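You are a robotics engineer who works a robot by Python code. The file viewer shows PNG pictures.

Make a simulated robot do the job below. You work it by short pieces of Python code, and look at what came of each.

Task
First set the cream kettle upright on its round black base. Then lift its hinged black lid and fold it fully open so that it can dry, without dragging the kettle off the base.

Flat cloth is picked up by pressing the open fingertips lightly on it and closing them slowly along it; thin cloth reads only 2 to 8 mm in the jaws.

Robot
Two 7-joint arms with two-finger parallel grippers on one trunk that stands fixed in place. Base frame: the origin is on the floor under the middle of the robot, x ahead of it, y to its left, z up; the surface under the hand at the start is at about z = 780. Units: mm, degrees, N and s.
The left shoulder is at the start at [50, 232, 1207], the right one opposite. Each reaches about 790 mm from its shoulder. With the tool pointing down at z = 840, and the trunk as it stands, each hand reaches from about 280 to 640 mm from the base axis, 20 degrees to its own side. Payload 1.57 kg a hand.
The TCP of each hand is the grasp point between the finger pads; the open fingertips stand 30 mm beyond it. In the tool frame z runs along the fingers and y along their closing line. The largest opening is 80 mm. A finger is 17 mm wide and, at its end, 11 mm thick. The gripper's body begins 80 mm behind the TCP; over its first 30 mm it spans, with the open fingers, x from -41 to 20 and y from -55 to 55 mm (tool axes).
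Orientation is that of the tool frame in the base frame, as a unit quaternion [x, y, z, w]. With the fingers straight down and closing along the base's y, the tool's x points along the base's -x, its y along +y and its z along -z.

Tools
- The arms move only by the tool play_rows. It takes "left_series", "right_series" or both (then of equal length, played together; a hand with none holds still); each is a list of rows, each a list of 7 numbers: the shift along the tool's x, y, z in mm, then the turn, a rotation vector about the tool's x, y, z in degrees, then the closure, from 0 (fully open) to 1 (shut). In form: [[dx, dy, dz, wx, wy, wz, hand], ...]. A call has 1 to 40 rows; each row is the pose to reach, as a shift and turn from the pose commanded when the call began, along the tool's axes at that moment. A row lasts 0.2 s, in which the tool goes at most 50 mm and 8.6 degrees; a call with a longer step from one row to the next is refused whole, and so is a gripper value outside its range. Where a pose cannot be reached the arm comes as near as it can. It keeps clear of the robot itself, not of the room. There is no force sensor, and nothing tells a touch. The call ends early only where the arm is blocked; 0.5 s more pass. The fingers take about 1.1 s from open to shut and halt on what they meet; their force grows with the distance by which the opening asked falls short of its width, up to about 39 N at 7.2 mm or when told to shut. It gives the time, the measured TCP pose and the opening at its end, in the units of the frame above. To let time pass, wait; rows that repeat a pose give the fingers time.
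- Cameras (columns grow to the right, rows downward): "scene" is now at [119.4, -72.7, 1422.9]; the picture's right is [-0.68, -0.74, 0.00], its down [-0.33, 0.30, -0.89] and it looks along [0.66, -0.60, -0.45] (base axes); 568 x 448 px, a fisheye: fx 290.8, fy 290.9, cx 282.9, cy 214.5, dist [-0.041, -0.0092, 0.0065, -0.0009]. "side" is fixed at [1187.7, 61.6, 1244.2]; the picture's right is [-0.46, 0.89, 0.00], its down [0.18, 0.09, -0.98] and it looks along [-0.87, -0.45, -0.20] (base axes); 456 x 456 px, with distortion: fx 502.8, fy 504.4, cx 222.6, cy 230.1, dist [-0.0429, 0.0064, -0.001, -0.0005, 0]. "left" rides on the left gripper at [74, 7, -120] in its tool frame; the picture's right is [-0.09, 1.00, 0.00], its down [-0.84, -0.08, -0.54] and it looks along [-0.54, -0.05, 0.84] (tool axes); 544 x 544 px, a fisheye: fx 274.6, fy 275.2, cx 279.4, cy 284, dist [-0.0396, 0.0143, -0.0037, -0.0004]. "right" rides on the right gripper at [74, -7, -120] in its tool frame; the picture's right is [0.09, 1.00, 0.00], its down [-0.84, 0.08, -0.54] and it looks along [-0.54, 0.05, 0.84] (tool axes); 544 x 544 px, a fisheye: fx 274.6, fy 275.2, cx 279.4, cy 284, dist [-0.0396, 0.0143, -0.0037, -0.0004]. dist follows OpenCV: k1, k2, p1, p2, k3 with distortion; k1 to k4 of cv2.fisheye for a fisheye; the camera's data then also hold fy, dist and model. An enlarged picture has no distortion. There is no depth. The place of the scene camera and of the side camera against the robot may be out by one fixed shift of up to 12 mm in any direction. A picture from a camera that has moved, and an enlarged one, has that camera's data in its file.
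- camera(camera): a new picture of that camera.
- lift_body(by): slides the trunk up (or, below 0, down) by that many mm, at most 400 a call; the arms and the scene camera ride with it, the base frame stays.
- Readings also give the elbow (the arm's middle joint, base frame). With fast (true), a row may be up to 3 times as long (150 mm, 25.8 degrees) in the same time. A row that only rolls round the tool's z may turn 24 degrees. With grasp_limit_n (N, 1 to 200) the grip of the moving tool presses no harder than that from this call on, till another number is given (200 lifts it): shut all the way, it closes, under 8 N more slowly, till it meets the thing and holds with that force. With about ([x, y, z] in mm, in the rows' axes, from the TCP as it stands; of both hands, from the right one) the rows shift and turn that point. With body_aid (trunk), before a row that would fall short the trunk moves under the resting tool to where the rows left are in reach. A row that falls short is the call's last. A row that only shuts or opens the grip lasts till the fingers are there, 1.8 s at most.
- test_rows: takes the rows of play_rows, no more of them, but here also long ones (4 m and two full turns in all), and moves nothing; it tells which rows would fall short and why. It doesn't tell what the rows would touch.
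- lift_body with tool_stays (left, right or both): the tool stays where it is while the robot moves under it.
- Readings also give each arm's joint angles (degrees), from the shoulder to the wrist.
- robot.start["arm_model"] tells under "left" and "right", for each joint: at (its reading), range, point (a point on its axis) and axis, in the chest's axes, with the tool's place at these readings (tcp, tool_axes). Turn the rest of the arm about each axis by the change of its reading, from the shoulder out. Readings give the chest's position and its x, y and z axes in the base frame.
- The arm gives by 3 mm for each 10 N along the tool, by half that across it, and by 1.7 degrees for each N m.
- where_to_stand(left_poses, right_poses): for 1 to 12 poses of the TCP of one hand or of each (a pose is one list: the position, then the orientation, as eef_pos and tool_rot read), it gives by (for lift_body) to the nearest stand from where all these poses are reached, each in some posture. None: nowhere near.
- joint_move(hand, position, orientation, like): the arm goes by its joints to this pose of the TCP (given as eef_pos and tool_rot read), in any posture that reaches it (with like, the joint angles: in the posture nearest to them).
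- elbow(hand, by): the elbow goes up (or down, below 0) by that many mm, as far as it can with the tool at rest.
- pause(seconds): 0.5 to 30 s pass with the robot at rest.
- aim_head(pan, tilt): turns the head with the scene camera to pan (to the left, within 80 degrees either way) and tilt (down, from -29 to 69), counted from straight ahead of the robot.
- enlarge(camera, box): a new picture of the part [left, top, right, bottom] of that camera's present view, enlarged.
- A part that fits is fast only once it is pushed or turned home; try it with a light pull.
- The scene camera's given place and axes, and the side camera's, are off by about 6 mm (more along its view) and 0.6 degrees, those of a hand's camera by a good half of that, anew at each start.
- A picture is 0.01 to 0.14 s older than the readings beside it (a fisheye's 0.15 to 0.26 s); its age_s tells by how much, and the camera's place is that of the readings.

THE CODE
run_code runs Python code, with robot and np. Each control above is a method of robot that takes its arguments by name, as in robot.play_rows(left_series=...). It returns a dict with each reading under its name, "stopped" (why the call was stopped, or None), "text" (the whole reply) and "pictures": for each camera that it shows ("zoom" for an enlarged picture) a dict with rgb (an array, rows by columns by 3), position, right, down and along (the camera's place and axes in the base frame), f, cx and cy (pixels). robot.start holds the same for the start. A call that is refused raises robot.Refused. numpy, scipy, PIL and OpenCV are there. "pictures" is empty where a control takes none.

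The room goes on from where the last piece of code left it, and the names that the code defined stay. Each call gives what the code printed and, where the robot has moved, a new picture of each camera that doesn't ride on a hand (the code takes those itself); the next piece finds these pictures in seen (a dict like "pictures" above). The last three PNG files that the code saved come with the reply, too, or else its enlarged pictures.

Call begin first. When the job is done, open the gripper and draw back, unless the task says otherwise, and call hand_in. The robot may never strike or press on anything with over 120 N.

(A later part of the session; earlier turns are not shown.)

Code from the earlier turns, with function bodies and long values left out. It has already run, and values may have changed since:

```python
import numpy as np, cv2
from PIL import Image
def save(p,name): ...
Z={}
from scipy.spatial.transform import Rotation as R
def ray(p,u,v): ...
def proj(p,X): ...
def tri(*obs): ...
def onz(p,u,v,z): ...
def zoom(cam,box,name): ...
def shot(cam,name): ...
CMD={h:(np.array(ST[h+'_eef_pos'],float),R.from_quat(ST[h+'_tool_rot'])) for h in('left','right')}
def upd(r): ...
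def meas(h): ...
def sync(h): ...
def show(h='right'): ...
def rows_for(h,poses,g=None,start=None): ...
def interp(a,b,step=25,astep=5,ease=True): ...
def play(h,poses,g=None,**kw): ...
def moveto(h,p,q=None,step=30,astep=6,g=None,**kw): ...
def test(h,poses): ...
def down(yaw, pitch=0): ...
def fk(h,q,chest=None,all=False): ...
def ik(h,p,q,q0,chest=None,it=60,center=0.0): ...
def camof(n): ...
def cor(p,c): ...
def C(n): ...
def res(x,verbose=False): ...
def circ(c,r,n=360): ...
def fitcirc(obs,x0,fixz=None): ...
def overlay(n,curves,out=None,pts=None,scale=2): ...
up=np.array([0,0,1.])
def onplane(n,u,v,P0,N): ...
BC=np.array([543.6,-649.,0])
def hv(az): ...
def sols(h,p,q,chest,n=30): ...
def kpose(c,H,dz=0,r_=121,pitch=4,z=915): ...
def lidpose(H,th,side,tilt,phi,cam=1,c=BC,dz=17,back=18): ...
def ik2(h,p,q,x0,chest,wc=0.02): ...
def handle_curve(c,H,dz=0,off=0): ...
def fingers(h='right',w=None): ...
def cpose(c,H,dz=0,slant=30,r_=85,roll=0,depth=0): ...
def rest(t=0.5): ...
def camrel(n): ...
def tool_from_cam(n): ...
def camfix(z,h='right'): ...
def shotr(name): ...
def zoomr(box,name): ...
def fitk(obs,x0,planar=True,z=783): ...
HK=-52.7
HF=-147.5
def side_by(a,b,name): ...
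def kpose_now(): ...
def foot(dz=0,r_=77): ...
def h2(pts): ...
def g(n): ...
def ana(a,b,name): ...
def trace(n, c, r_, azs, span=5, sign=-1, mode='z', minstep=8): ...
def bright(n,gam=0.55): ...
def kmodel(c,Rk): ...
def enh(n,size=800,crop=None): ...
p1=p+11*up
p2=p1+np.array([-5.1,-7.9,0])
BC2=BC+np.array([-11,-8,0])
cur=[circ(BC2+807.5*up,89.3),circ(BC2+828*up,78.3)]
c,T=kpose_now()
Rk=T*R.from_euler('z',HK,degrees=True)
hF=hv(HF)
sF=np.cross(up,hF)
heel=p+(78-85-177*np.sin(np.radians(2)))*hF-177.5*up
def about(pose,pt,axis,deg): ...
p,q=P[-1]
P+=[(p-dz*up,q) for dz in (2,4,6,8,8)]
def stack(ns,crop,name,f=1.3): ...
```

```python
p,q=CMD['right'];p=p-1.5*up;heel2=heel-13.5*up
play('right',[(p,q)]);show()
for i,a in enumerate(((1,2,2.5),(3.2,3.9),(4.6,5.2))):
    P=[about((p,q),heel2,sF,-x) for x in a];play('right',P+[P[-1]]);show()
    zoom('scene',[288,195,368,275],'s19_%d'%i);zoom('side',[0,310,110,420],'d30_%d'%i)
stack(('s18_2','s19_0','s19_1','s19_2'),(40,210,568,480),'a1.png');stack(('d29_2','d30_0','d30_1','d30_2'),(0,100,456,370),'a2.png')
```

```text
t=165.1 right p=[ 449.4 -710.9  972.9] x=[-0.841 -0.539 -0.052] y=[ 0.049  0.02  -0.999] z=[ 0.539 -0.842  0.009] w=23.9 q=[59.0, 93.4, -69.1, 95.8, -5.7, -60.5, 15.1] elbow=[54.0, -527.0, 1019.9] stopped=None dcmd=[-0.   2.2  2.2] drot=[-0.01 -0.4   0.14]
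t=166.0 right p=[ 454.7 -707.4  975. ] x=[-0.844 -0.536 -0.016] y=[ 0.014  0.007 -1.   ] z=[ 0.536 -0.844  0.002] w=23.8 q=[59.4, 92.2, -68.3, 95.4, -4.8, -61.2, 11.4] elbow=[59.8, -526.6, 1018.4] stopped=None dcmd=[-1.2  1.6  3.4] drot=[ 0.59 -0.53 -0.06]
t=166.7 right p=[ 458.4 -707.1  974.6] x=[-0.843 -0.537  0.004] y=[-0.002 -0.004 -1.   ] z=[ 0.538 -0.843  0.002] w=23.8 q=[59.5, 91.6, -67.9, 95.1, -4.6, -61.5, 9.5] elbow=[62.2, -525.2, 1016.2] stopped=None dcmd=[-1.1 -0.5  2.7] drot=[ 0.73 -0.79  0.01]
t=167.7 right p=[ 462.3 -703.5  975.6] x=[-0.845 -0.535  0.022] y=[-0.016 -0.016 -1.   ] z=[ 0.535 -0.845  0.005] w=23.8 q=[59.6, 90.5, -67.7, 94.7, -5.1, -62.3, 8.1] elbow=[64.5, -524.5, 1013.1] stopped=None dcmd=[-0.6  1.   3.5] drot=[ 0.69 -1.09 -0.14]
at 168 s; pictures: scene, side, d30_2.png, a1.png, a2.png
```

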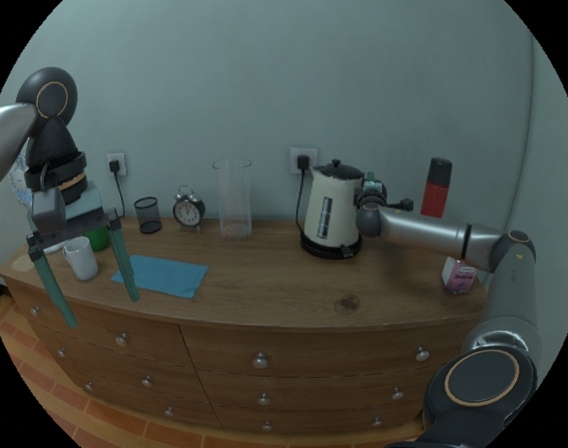

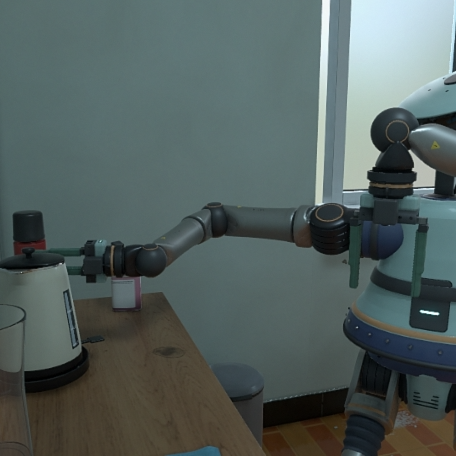

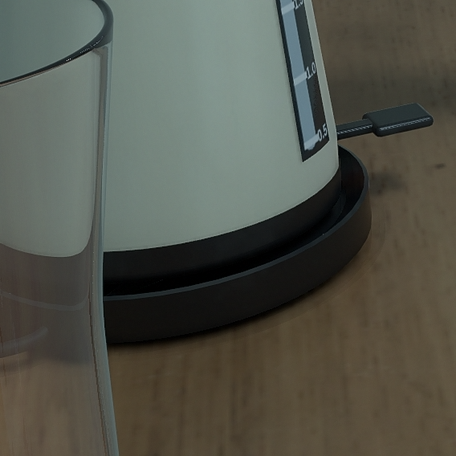

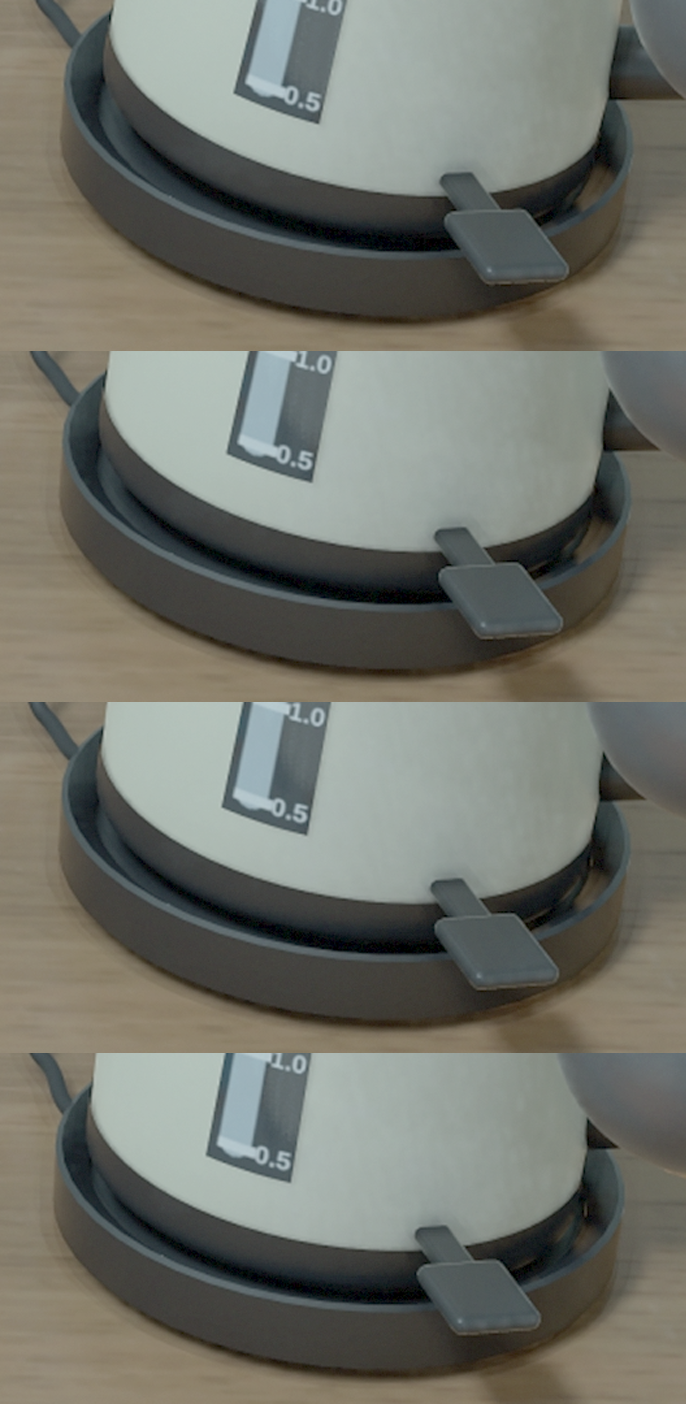

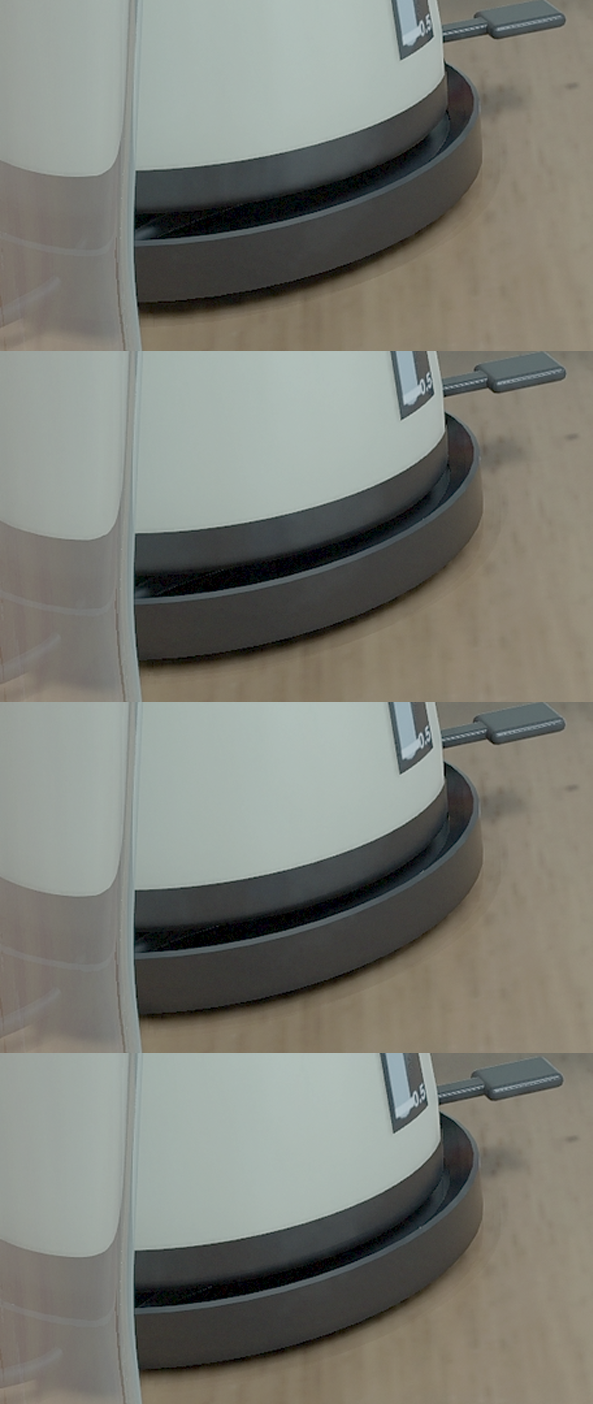

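```python
p,q=CMD['right'];p=p+2.5*up-1.0*(-hF)*0
play('right',[(p,q)]*10,g=[1,0.8,0.77,0.74,0.72,0.70,0.67,0.62,0.52,0.45]);rest(1);show()
zoom('scene',[288,195,368,275],'s20');zoom('side',[0,310,110,420],'d31')
rest(3)
zoom('scene',[288,195,368,275],'s21');zoom('side',[0,310,110,420],'d32');shotr('v32')
stack(('s19_2','s20','s21'),(40,210,568,480),'a1.png',1.5);stack(('d30_2','d31','d32'),(0,100,456,370),'a2.png',1.5)
Image.fromarray(bright('v32')).save('a3.png')
```

```text
t=172.0 right p=[ 463.7 -702.3  973.6] x=[-0.838 -0.543  0.045] y=[-0.034 -0.031 -0.999] z=[ 0.544 -0.839  0.007] w=44.3 q=[59.2, 90.6, -67.7, 94.7, -5.3, -61.6, 7.2] elbow=[67.2, -526.0, 1013.7] stopped=None dcmd=[ 0.8  2.2 -1. ] drot=[-0.11 -0.05  0.45]
at 175 s; pictures: scene, side, a1.png, a2.png, a3.png
```

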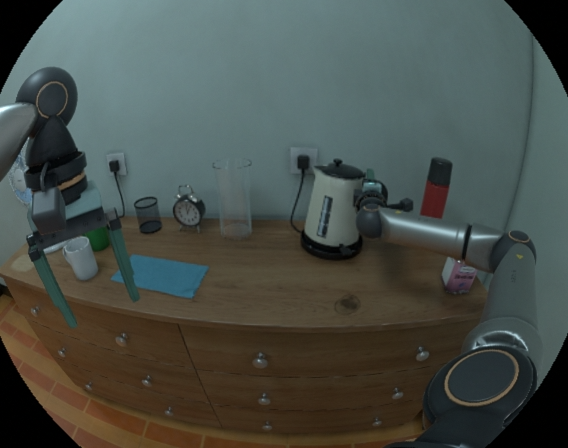

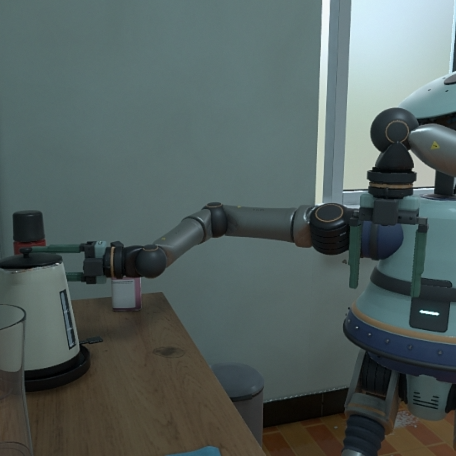

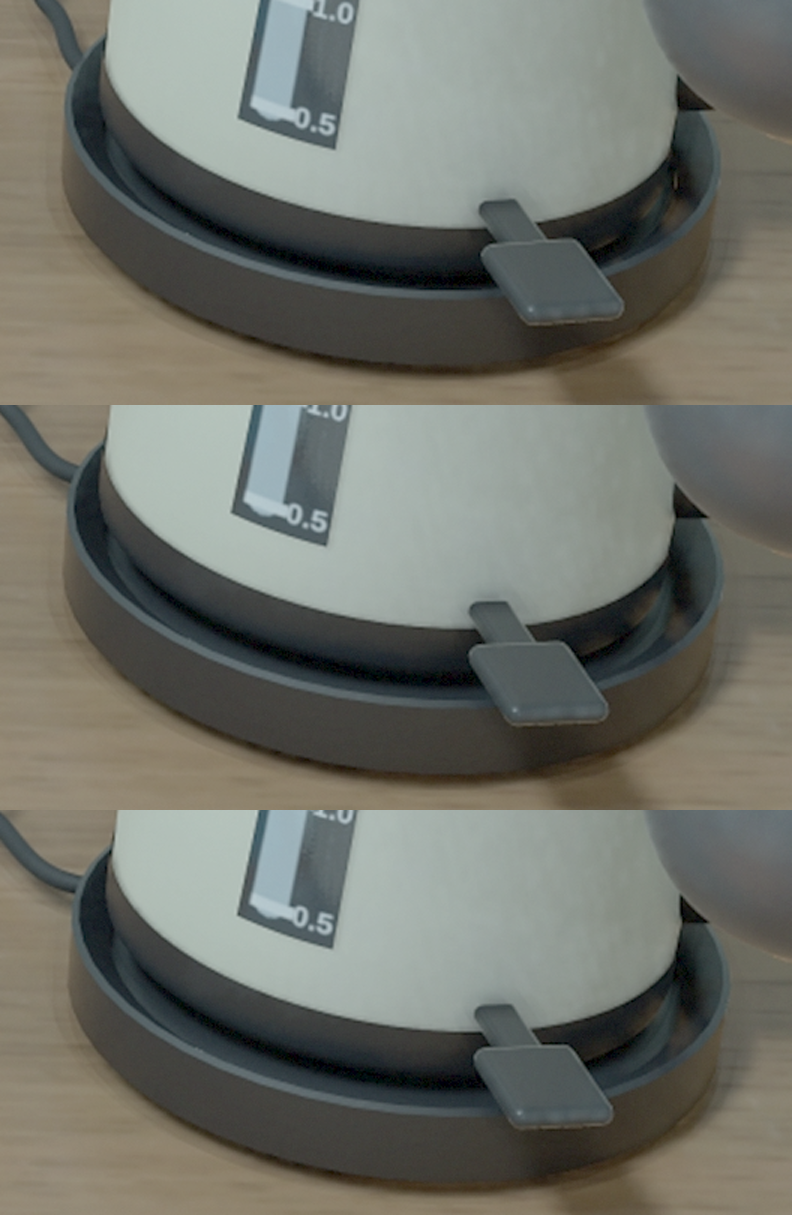

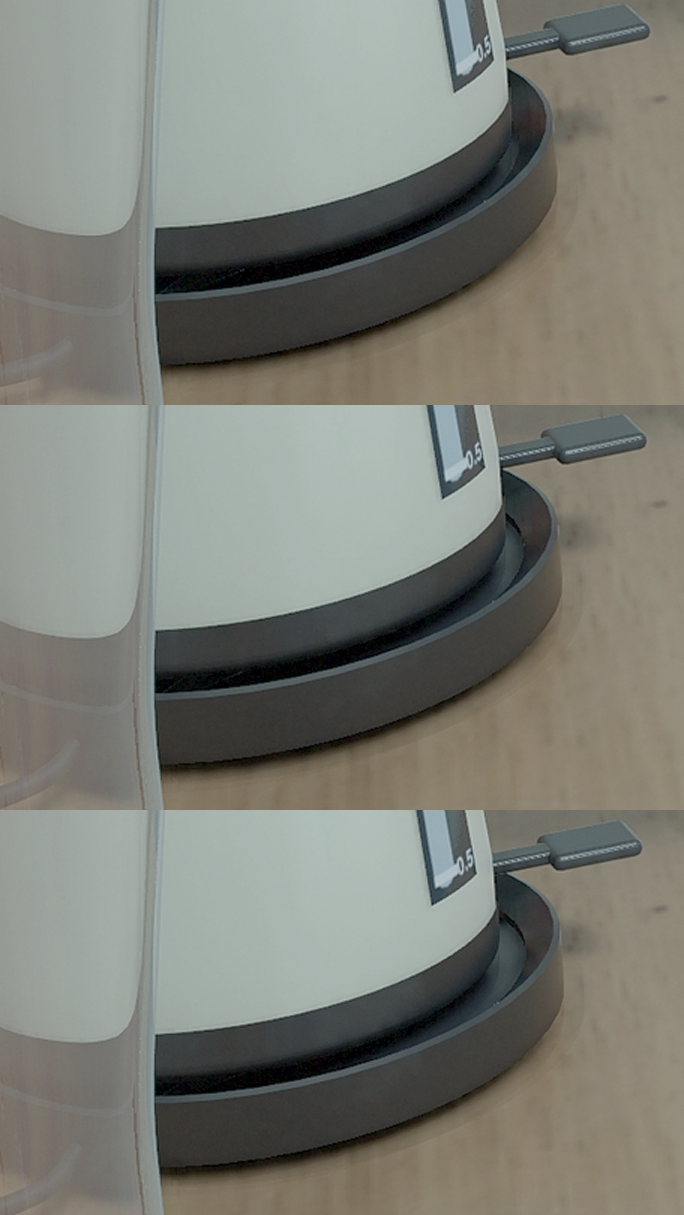

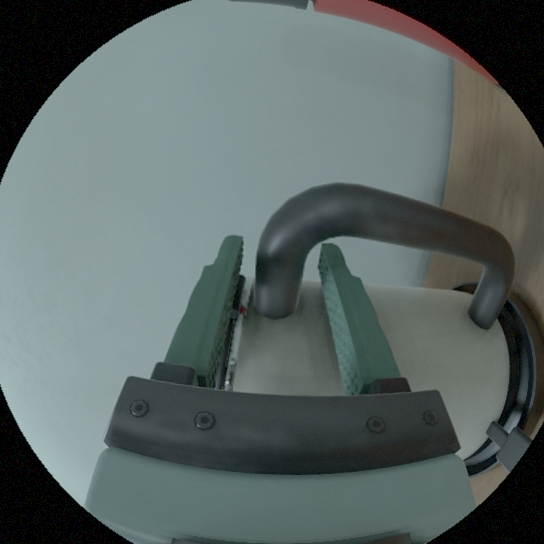

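```python
ns=[];nd=[]
for i in range(3):
    rest(3);zoom('scene',[280,195,370,275],'s22_%d'%i);zoom('side',[0,310,110,420],'d33_%d'%i);ns.append('s22_%d'%i);nd.append('d33_%d'%i)
stack(ns,(0,160,568,470),'a1.png',1.4);stack(nd,(0,100,456,400),'a2.png',1.4);show()
```

```text
t=184.4 right p=[ 463.6 -702.3  973.7] x=[-0.838 -0.543  0.045] y=[-0.034 -0.031 -0.999] z=[ 0.544 -0.839  0.007] w=44.3 q=[59.2, 90.6, -67.7, 94.7, -5.3, -61.6, 7.2] elbow=[67.2, -526.0, 1013.7] stopped=None dcmd=[ 0.7  2.2 -0.9] drot=[-0.11 -0.05  0.45]
at 184 s; pictures: scene, side, d33_2.png, a1.png, a2.png
```

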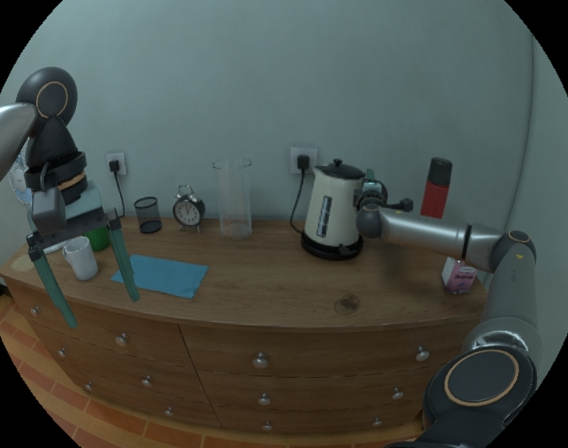

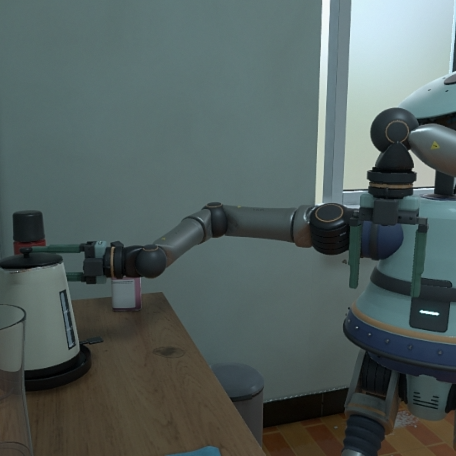

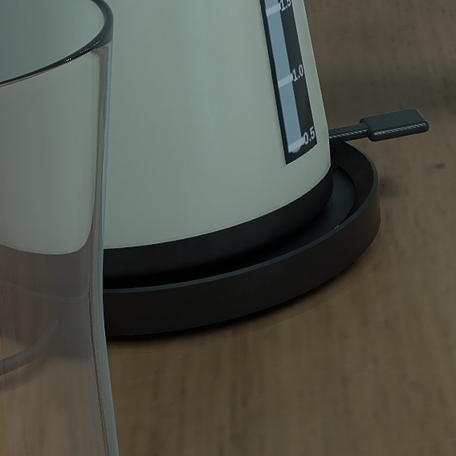

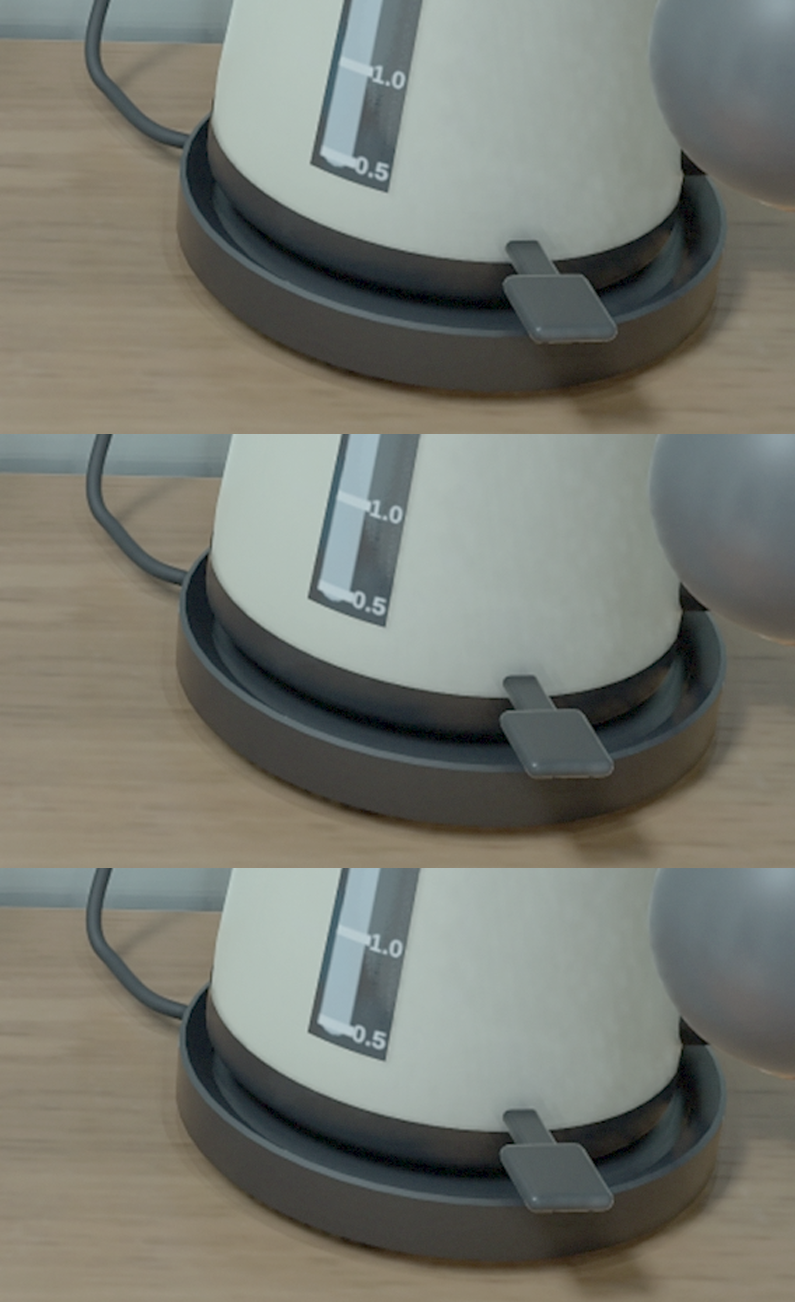

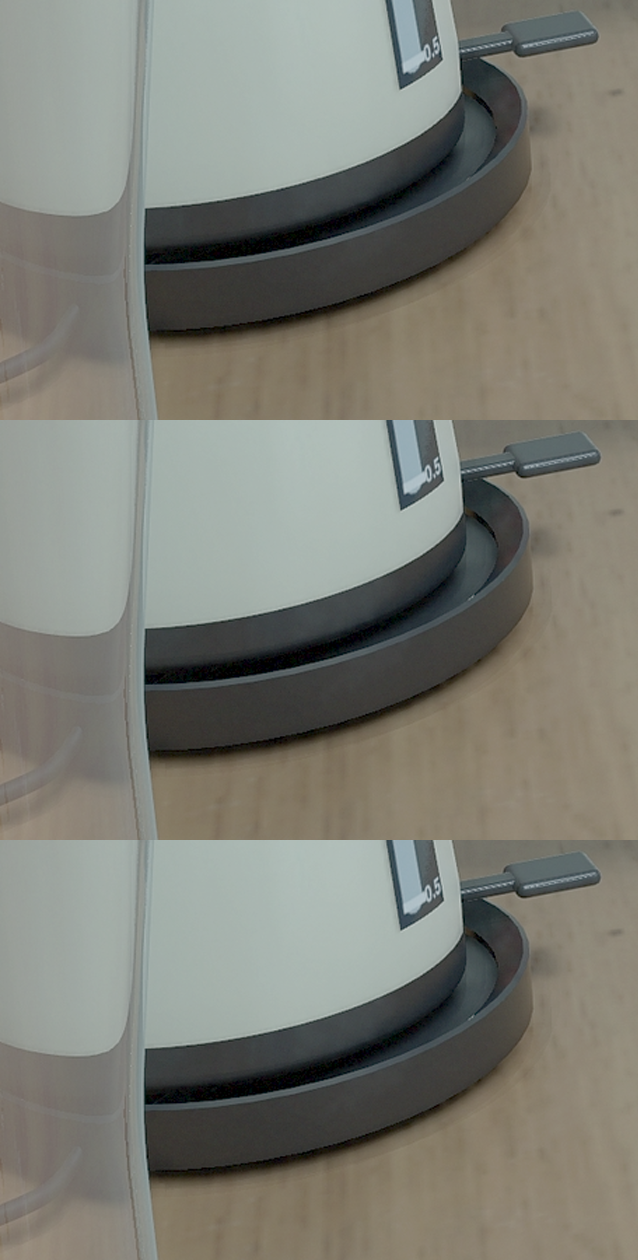

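```python
zoom('side',[0,240,160,400],'d34');zoom('scene',[275,145,385,265],'s23');shotr('v33')
Image.fromarray(cv2.resize(bright('s23'),None,fx=2,fy=2,interpolation=cv2.INTER_CUBIC)).save('a1.png')
Image.fromarray(cv2.resize(bright('d34'),None,fx=2,fy=2,interpolation=cv2.INTER_CUBIC)).save('a2.png')
Image.fromarray(cv2.resize(bright('v33'),None,fx=2,fy=2,interpolation=cv2.INTER_CUBIC)).save('a3.png')
```

```text
at 184 s; pictures: a1.png, a2.png, a3.png
```

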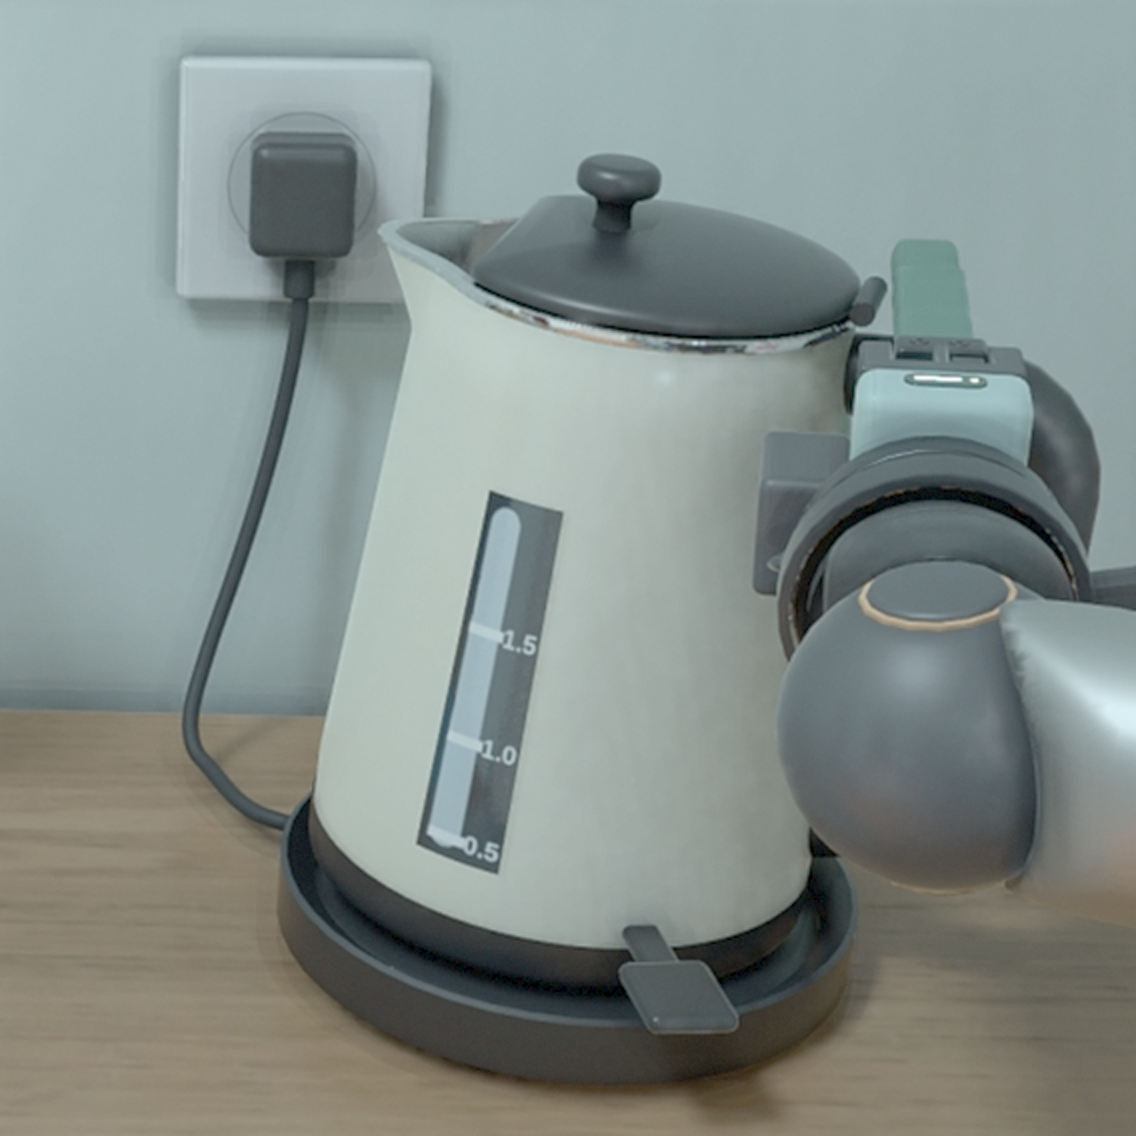

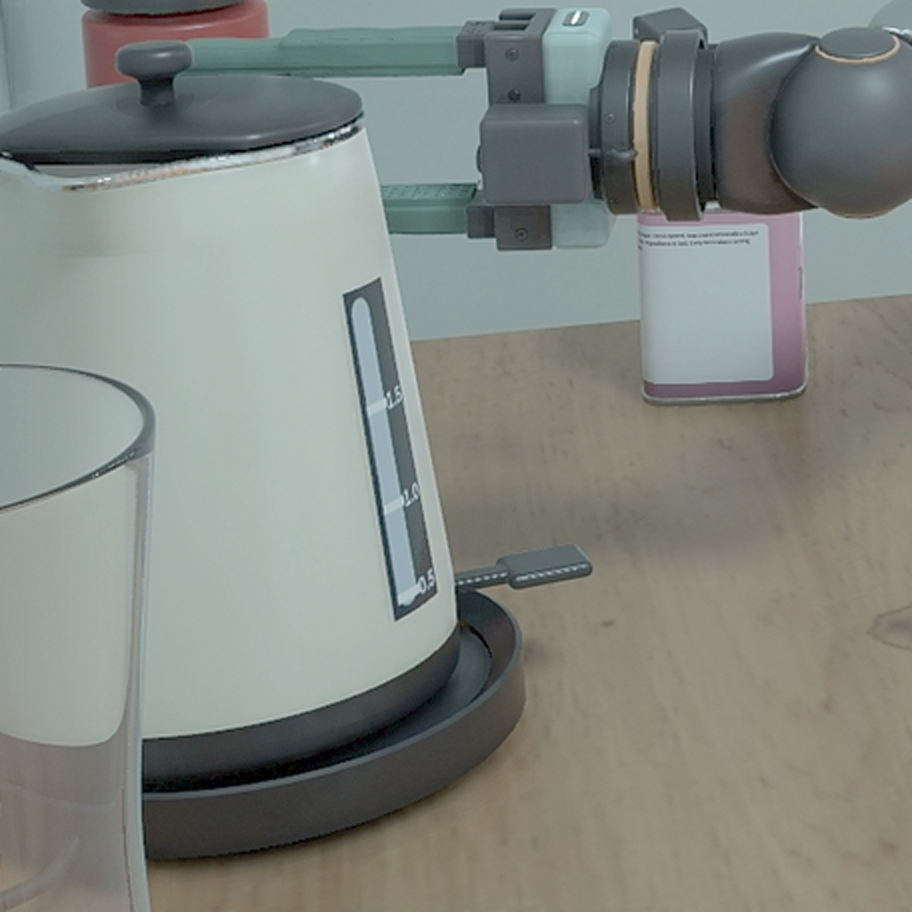

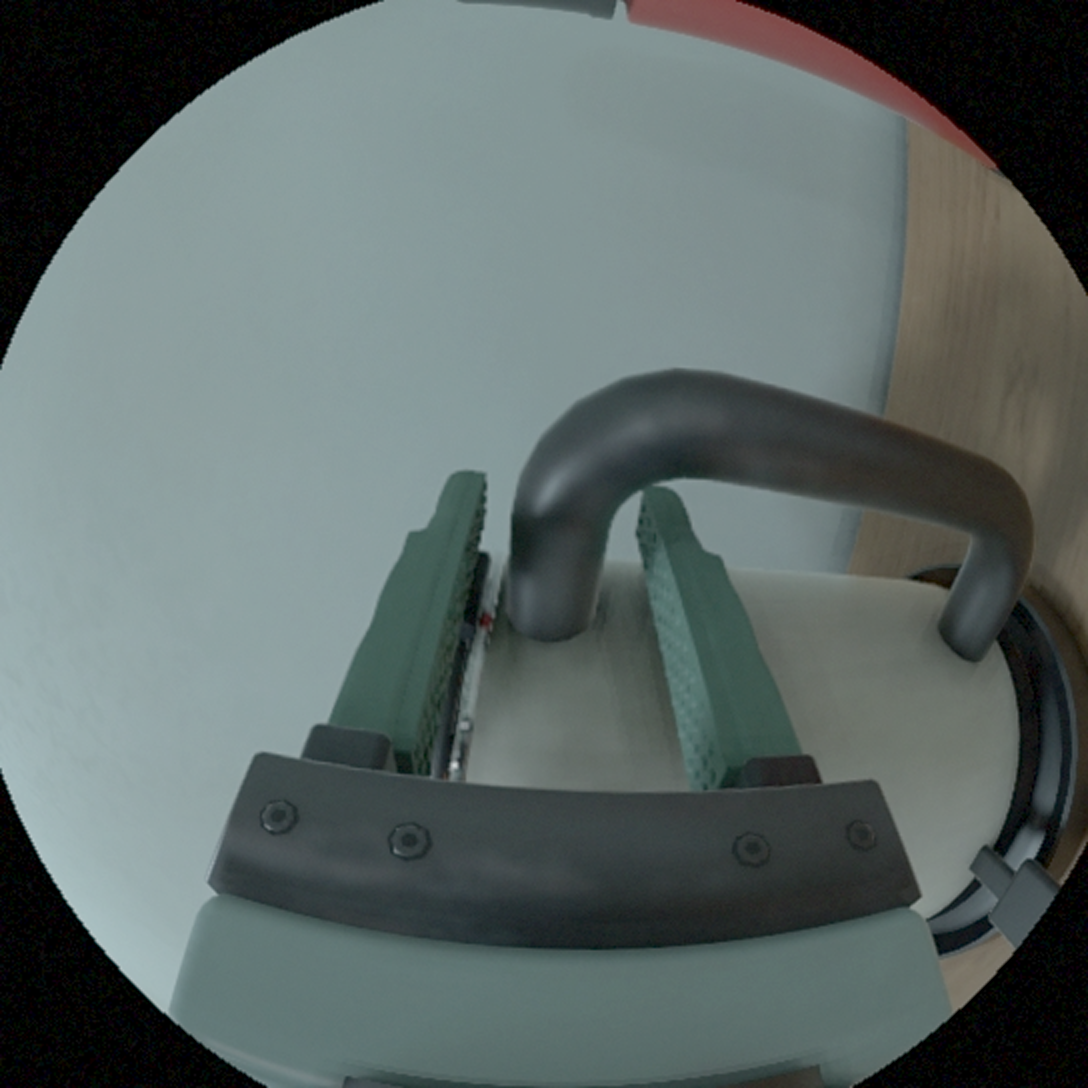

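```python
def o2(k,n,u,v): return (k,n,(u+.5)/2-.5,(v+.5)/2-.5)
fit,err=fitk([o2('knob','s23',619,166),o2('hinge','s23',868,301),o2('spout','s23',385,230),o2('switch','s23',680,993),o2('lidR','s23',474,278),o2('knob','d34',155,50),o2('spout','d34',82,187),o2('switch','d34',546,559)],[535,-660,803,-150,0,0],planar=False)
print(fit,err)
c=fit[:3];Rk=R.from_euler('ZYX',fit[3:],degrees=True);print('up',Rk.apply(up).round(3))
pg=c+Rk.apply([85,0,177.5]);p,q=meas('right');print('top arm in tool',q.inv().apply(pg-p).round(1))
overlay('s23',kmodel(c,Rk));overlay('d34',kmodel(c,Rk))
hc=c+Rk.apply(handle_curve([0,0],0,-783));overlay('v33',[hc]+kmodel(c,Rk))
```

```text
[ 541.1 -655.9  803.4 -152.8    3.9   -2.5] [1.3 1.5 1.3 0.3 4.8 0.9 1.3 1.8]
up [-0.04  -0.07   0.997]
top arm in tool [ 6.9 -0.5  1.2]
at 184 s; pictures: s23_o.png, d34_o.png, v33_o.png
```

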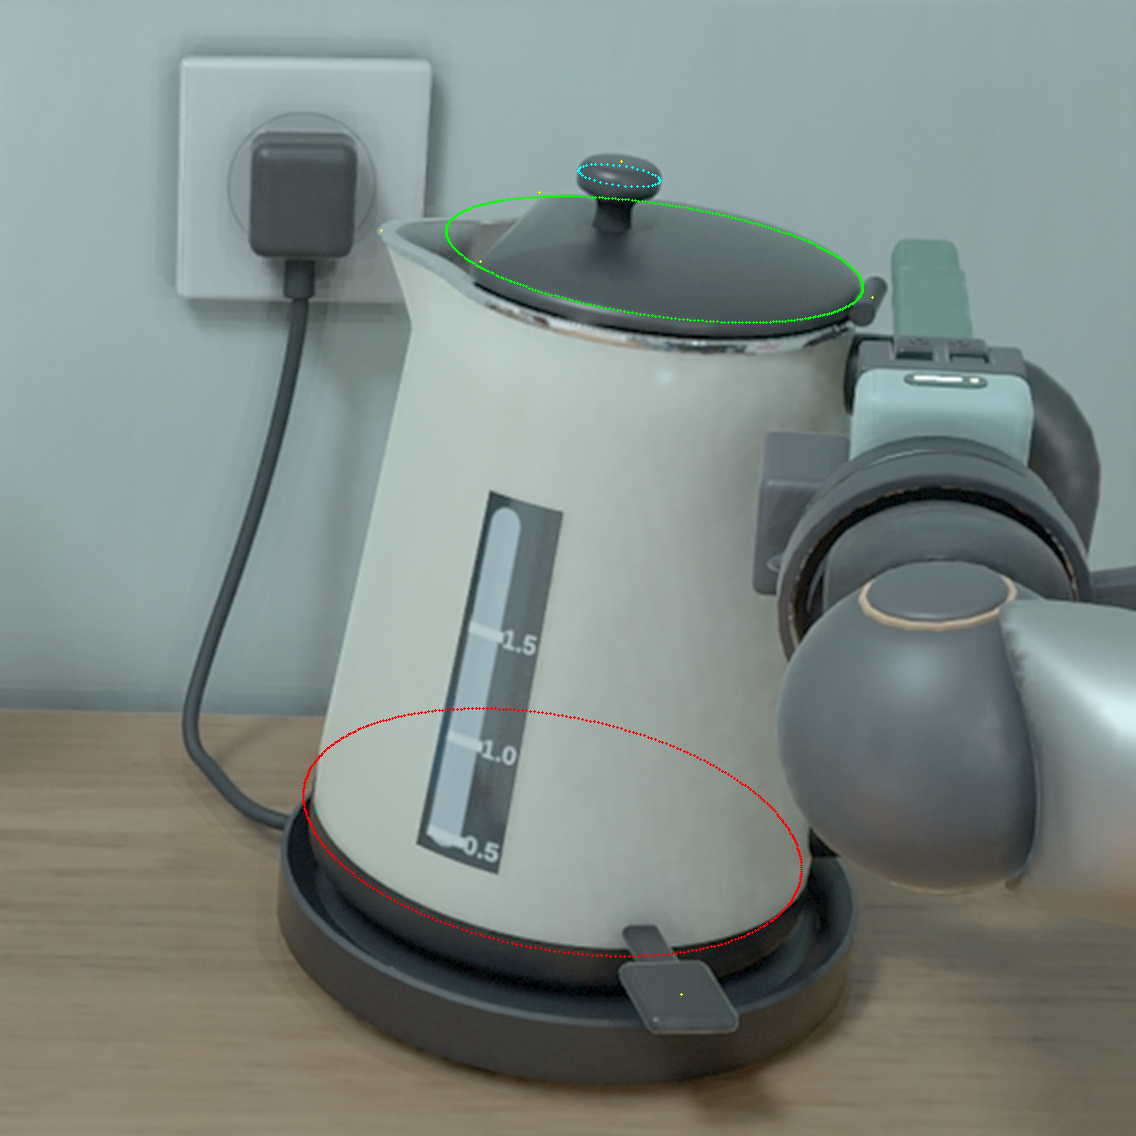

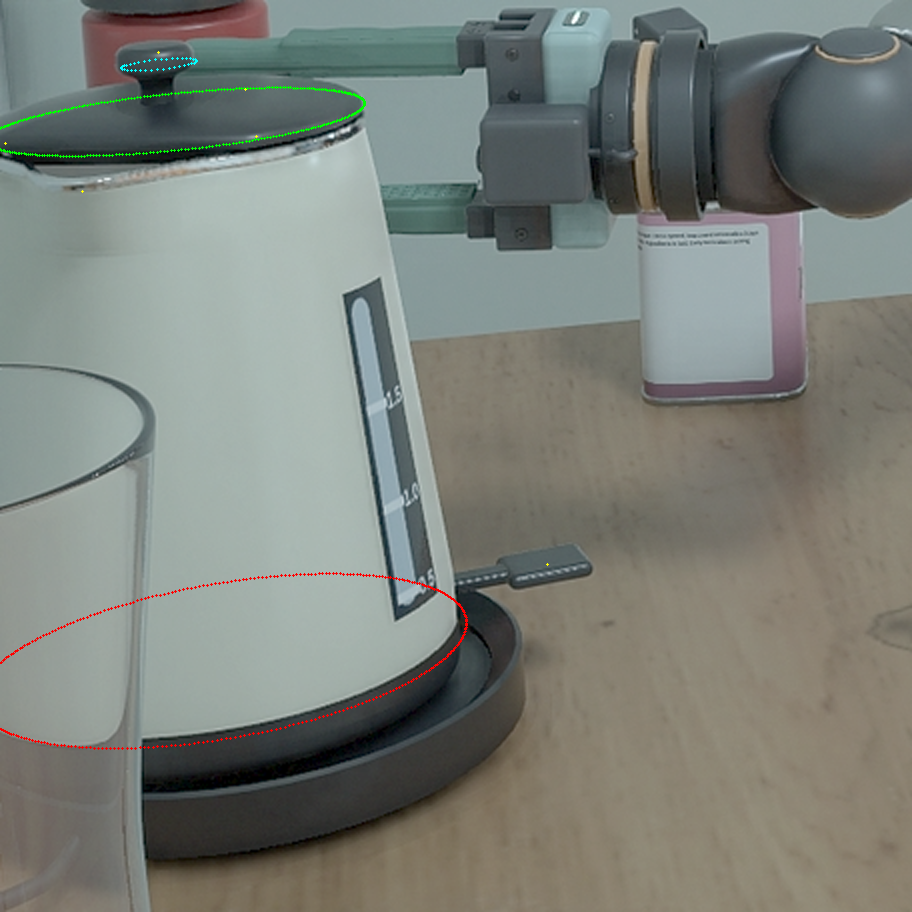

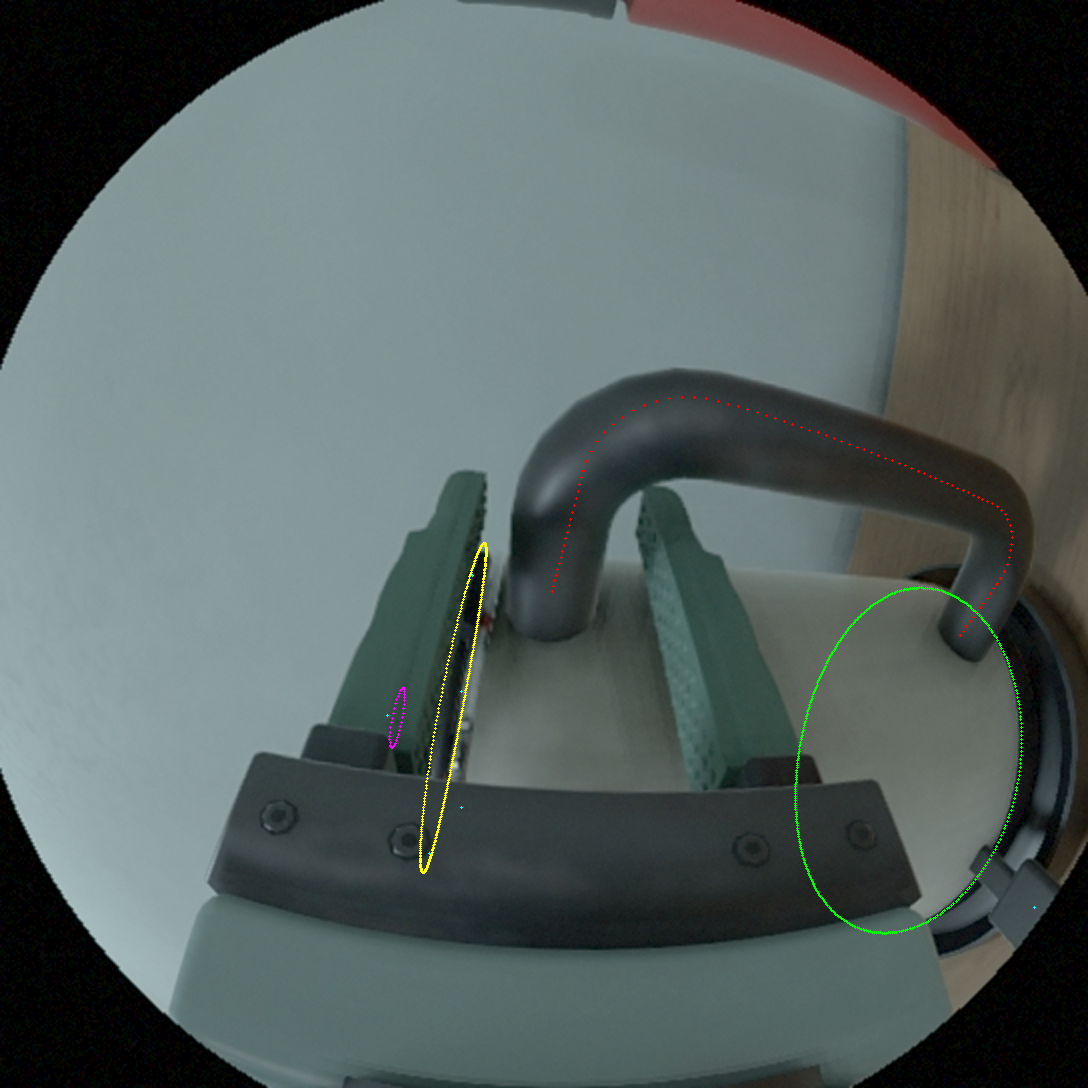

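```python
Rk=R.from_euler('ZYX',[-152.5,3.4,-1.5],degrees=True)
p,q=meas('right');pg=p+q.apply([4.0,-1.0,3.0])
qg=Rk*cpose([0,0],0,0,0)[1]
P=interp(CMD['right'],(pg,qg),3,2.5);play('right',P+[P[-1]]);show()
zoomr([200,190,370,360],'v34k');Image.fromarray(np.hstack([bright('v19k'),bright('v34k')])).save('a1.png')
```

```text
t=185.7 right p=[ 463.9 -707.6  973.5] x=[-0.884 -0.464 -0.058] y=[ 0.039  0.05  -0.998] z=[ 0.466 -0.884 -0.027] w=44.3 q=[60.4, 87.5, -66.0, 92.7, -2.1, -67.2, 8.6] elbow=[81.4, -525.5, 1006.4] stopped=None dcmd=[ 2.  -0.6 -1.4] drot=[-0.03  0.1   0.22]
at 186 s; pictures: scene, side, v34k.png, a1.png
```

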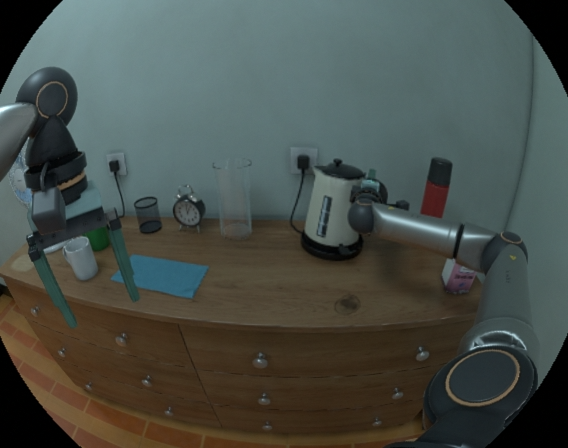

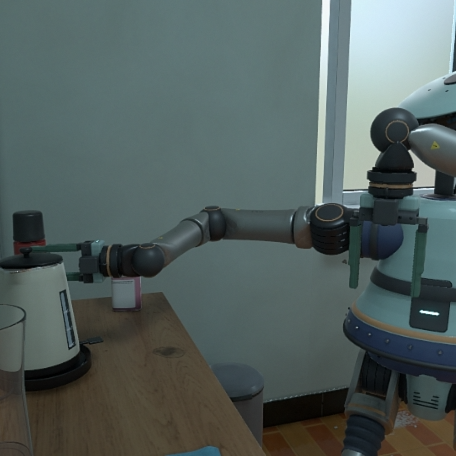

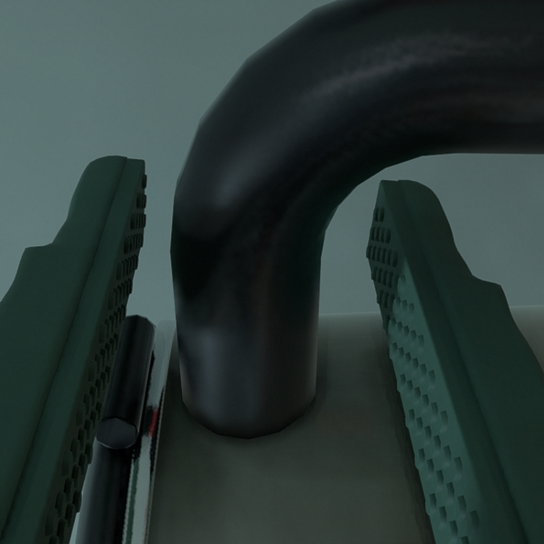

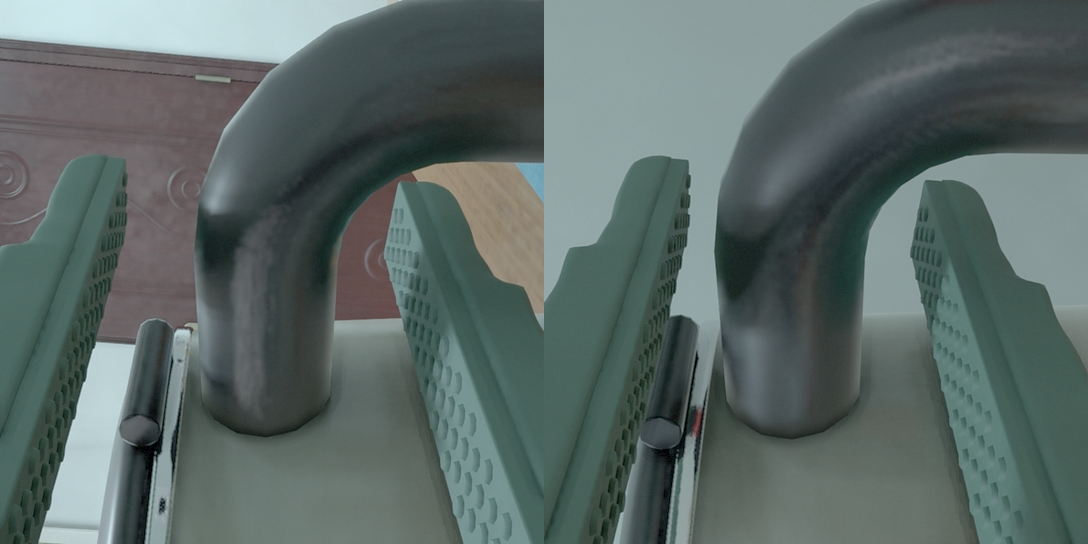

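```python
p,q=CMD['right'];p=p+2.3*up
play('right',[(p,q)]*9,g=[0.45,0.55]+list(np.linspace(0.6,0.8,5))+[1,1]);show()
ql=cpose([0,0],-152.5,0,0)[1]
P=[(p+dz*up,q) for dz in(2,6,12)]+interp((p+12*up,q),(p+85*up+np.array([3,5,0]),ql),14,3)
play('right',P+[P[-1]]);show()
zoom('scene',[283,200,368,275],'s24');zoom('side',[0,320,110,430],'d35');shotr('v35')
Image.fromarray(np.hstack([cv2.resize(bright('s24'),(860,860)),cv2.resize(bright('d35'),(860,860))])).save('a3.png');side_by('v23','v35','a1.png')
```

```text
t=188.8 right p=[ 463.9 -707.9  975.6] x=[-0.885 -0.463 -0.043] y=[ 0.022  0.051 -0.998] z=[ 0.465 -0.885 -0.034] w=24.7 q=[60.7, 87.7, -65.7, 92.9, -1.5, -67.1, 7.1] elbow=[80.5, -527.4, 1009.4] stopped=None dcmd=[ 2.  -0.9 -1.6] drot=[-0.    1.03  0.14]
t=191.8 right p=[ 465.4 -702.7 1060.9] x=[-0.885 -0.465 -0.   ] y=[-0.003  0.007 -1.   ] z=[ 0.465 -0.885 -0.007] w=24.7 q=[67.8, 86.4, -57.5, 92.9, 3.6, -68.7, -11.3] elbow=[87.4, -523.4, 1011.4] stopped=None dcmd=[ 0.5 -0.7 -1.3] drot=[0.37 0.18 0.24]
at 192 s; pictures: scene, side, v35.png, a3.png, a1.png
```

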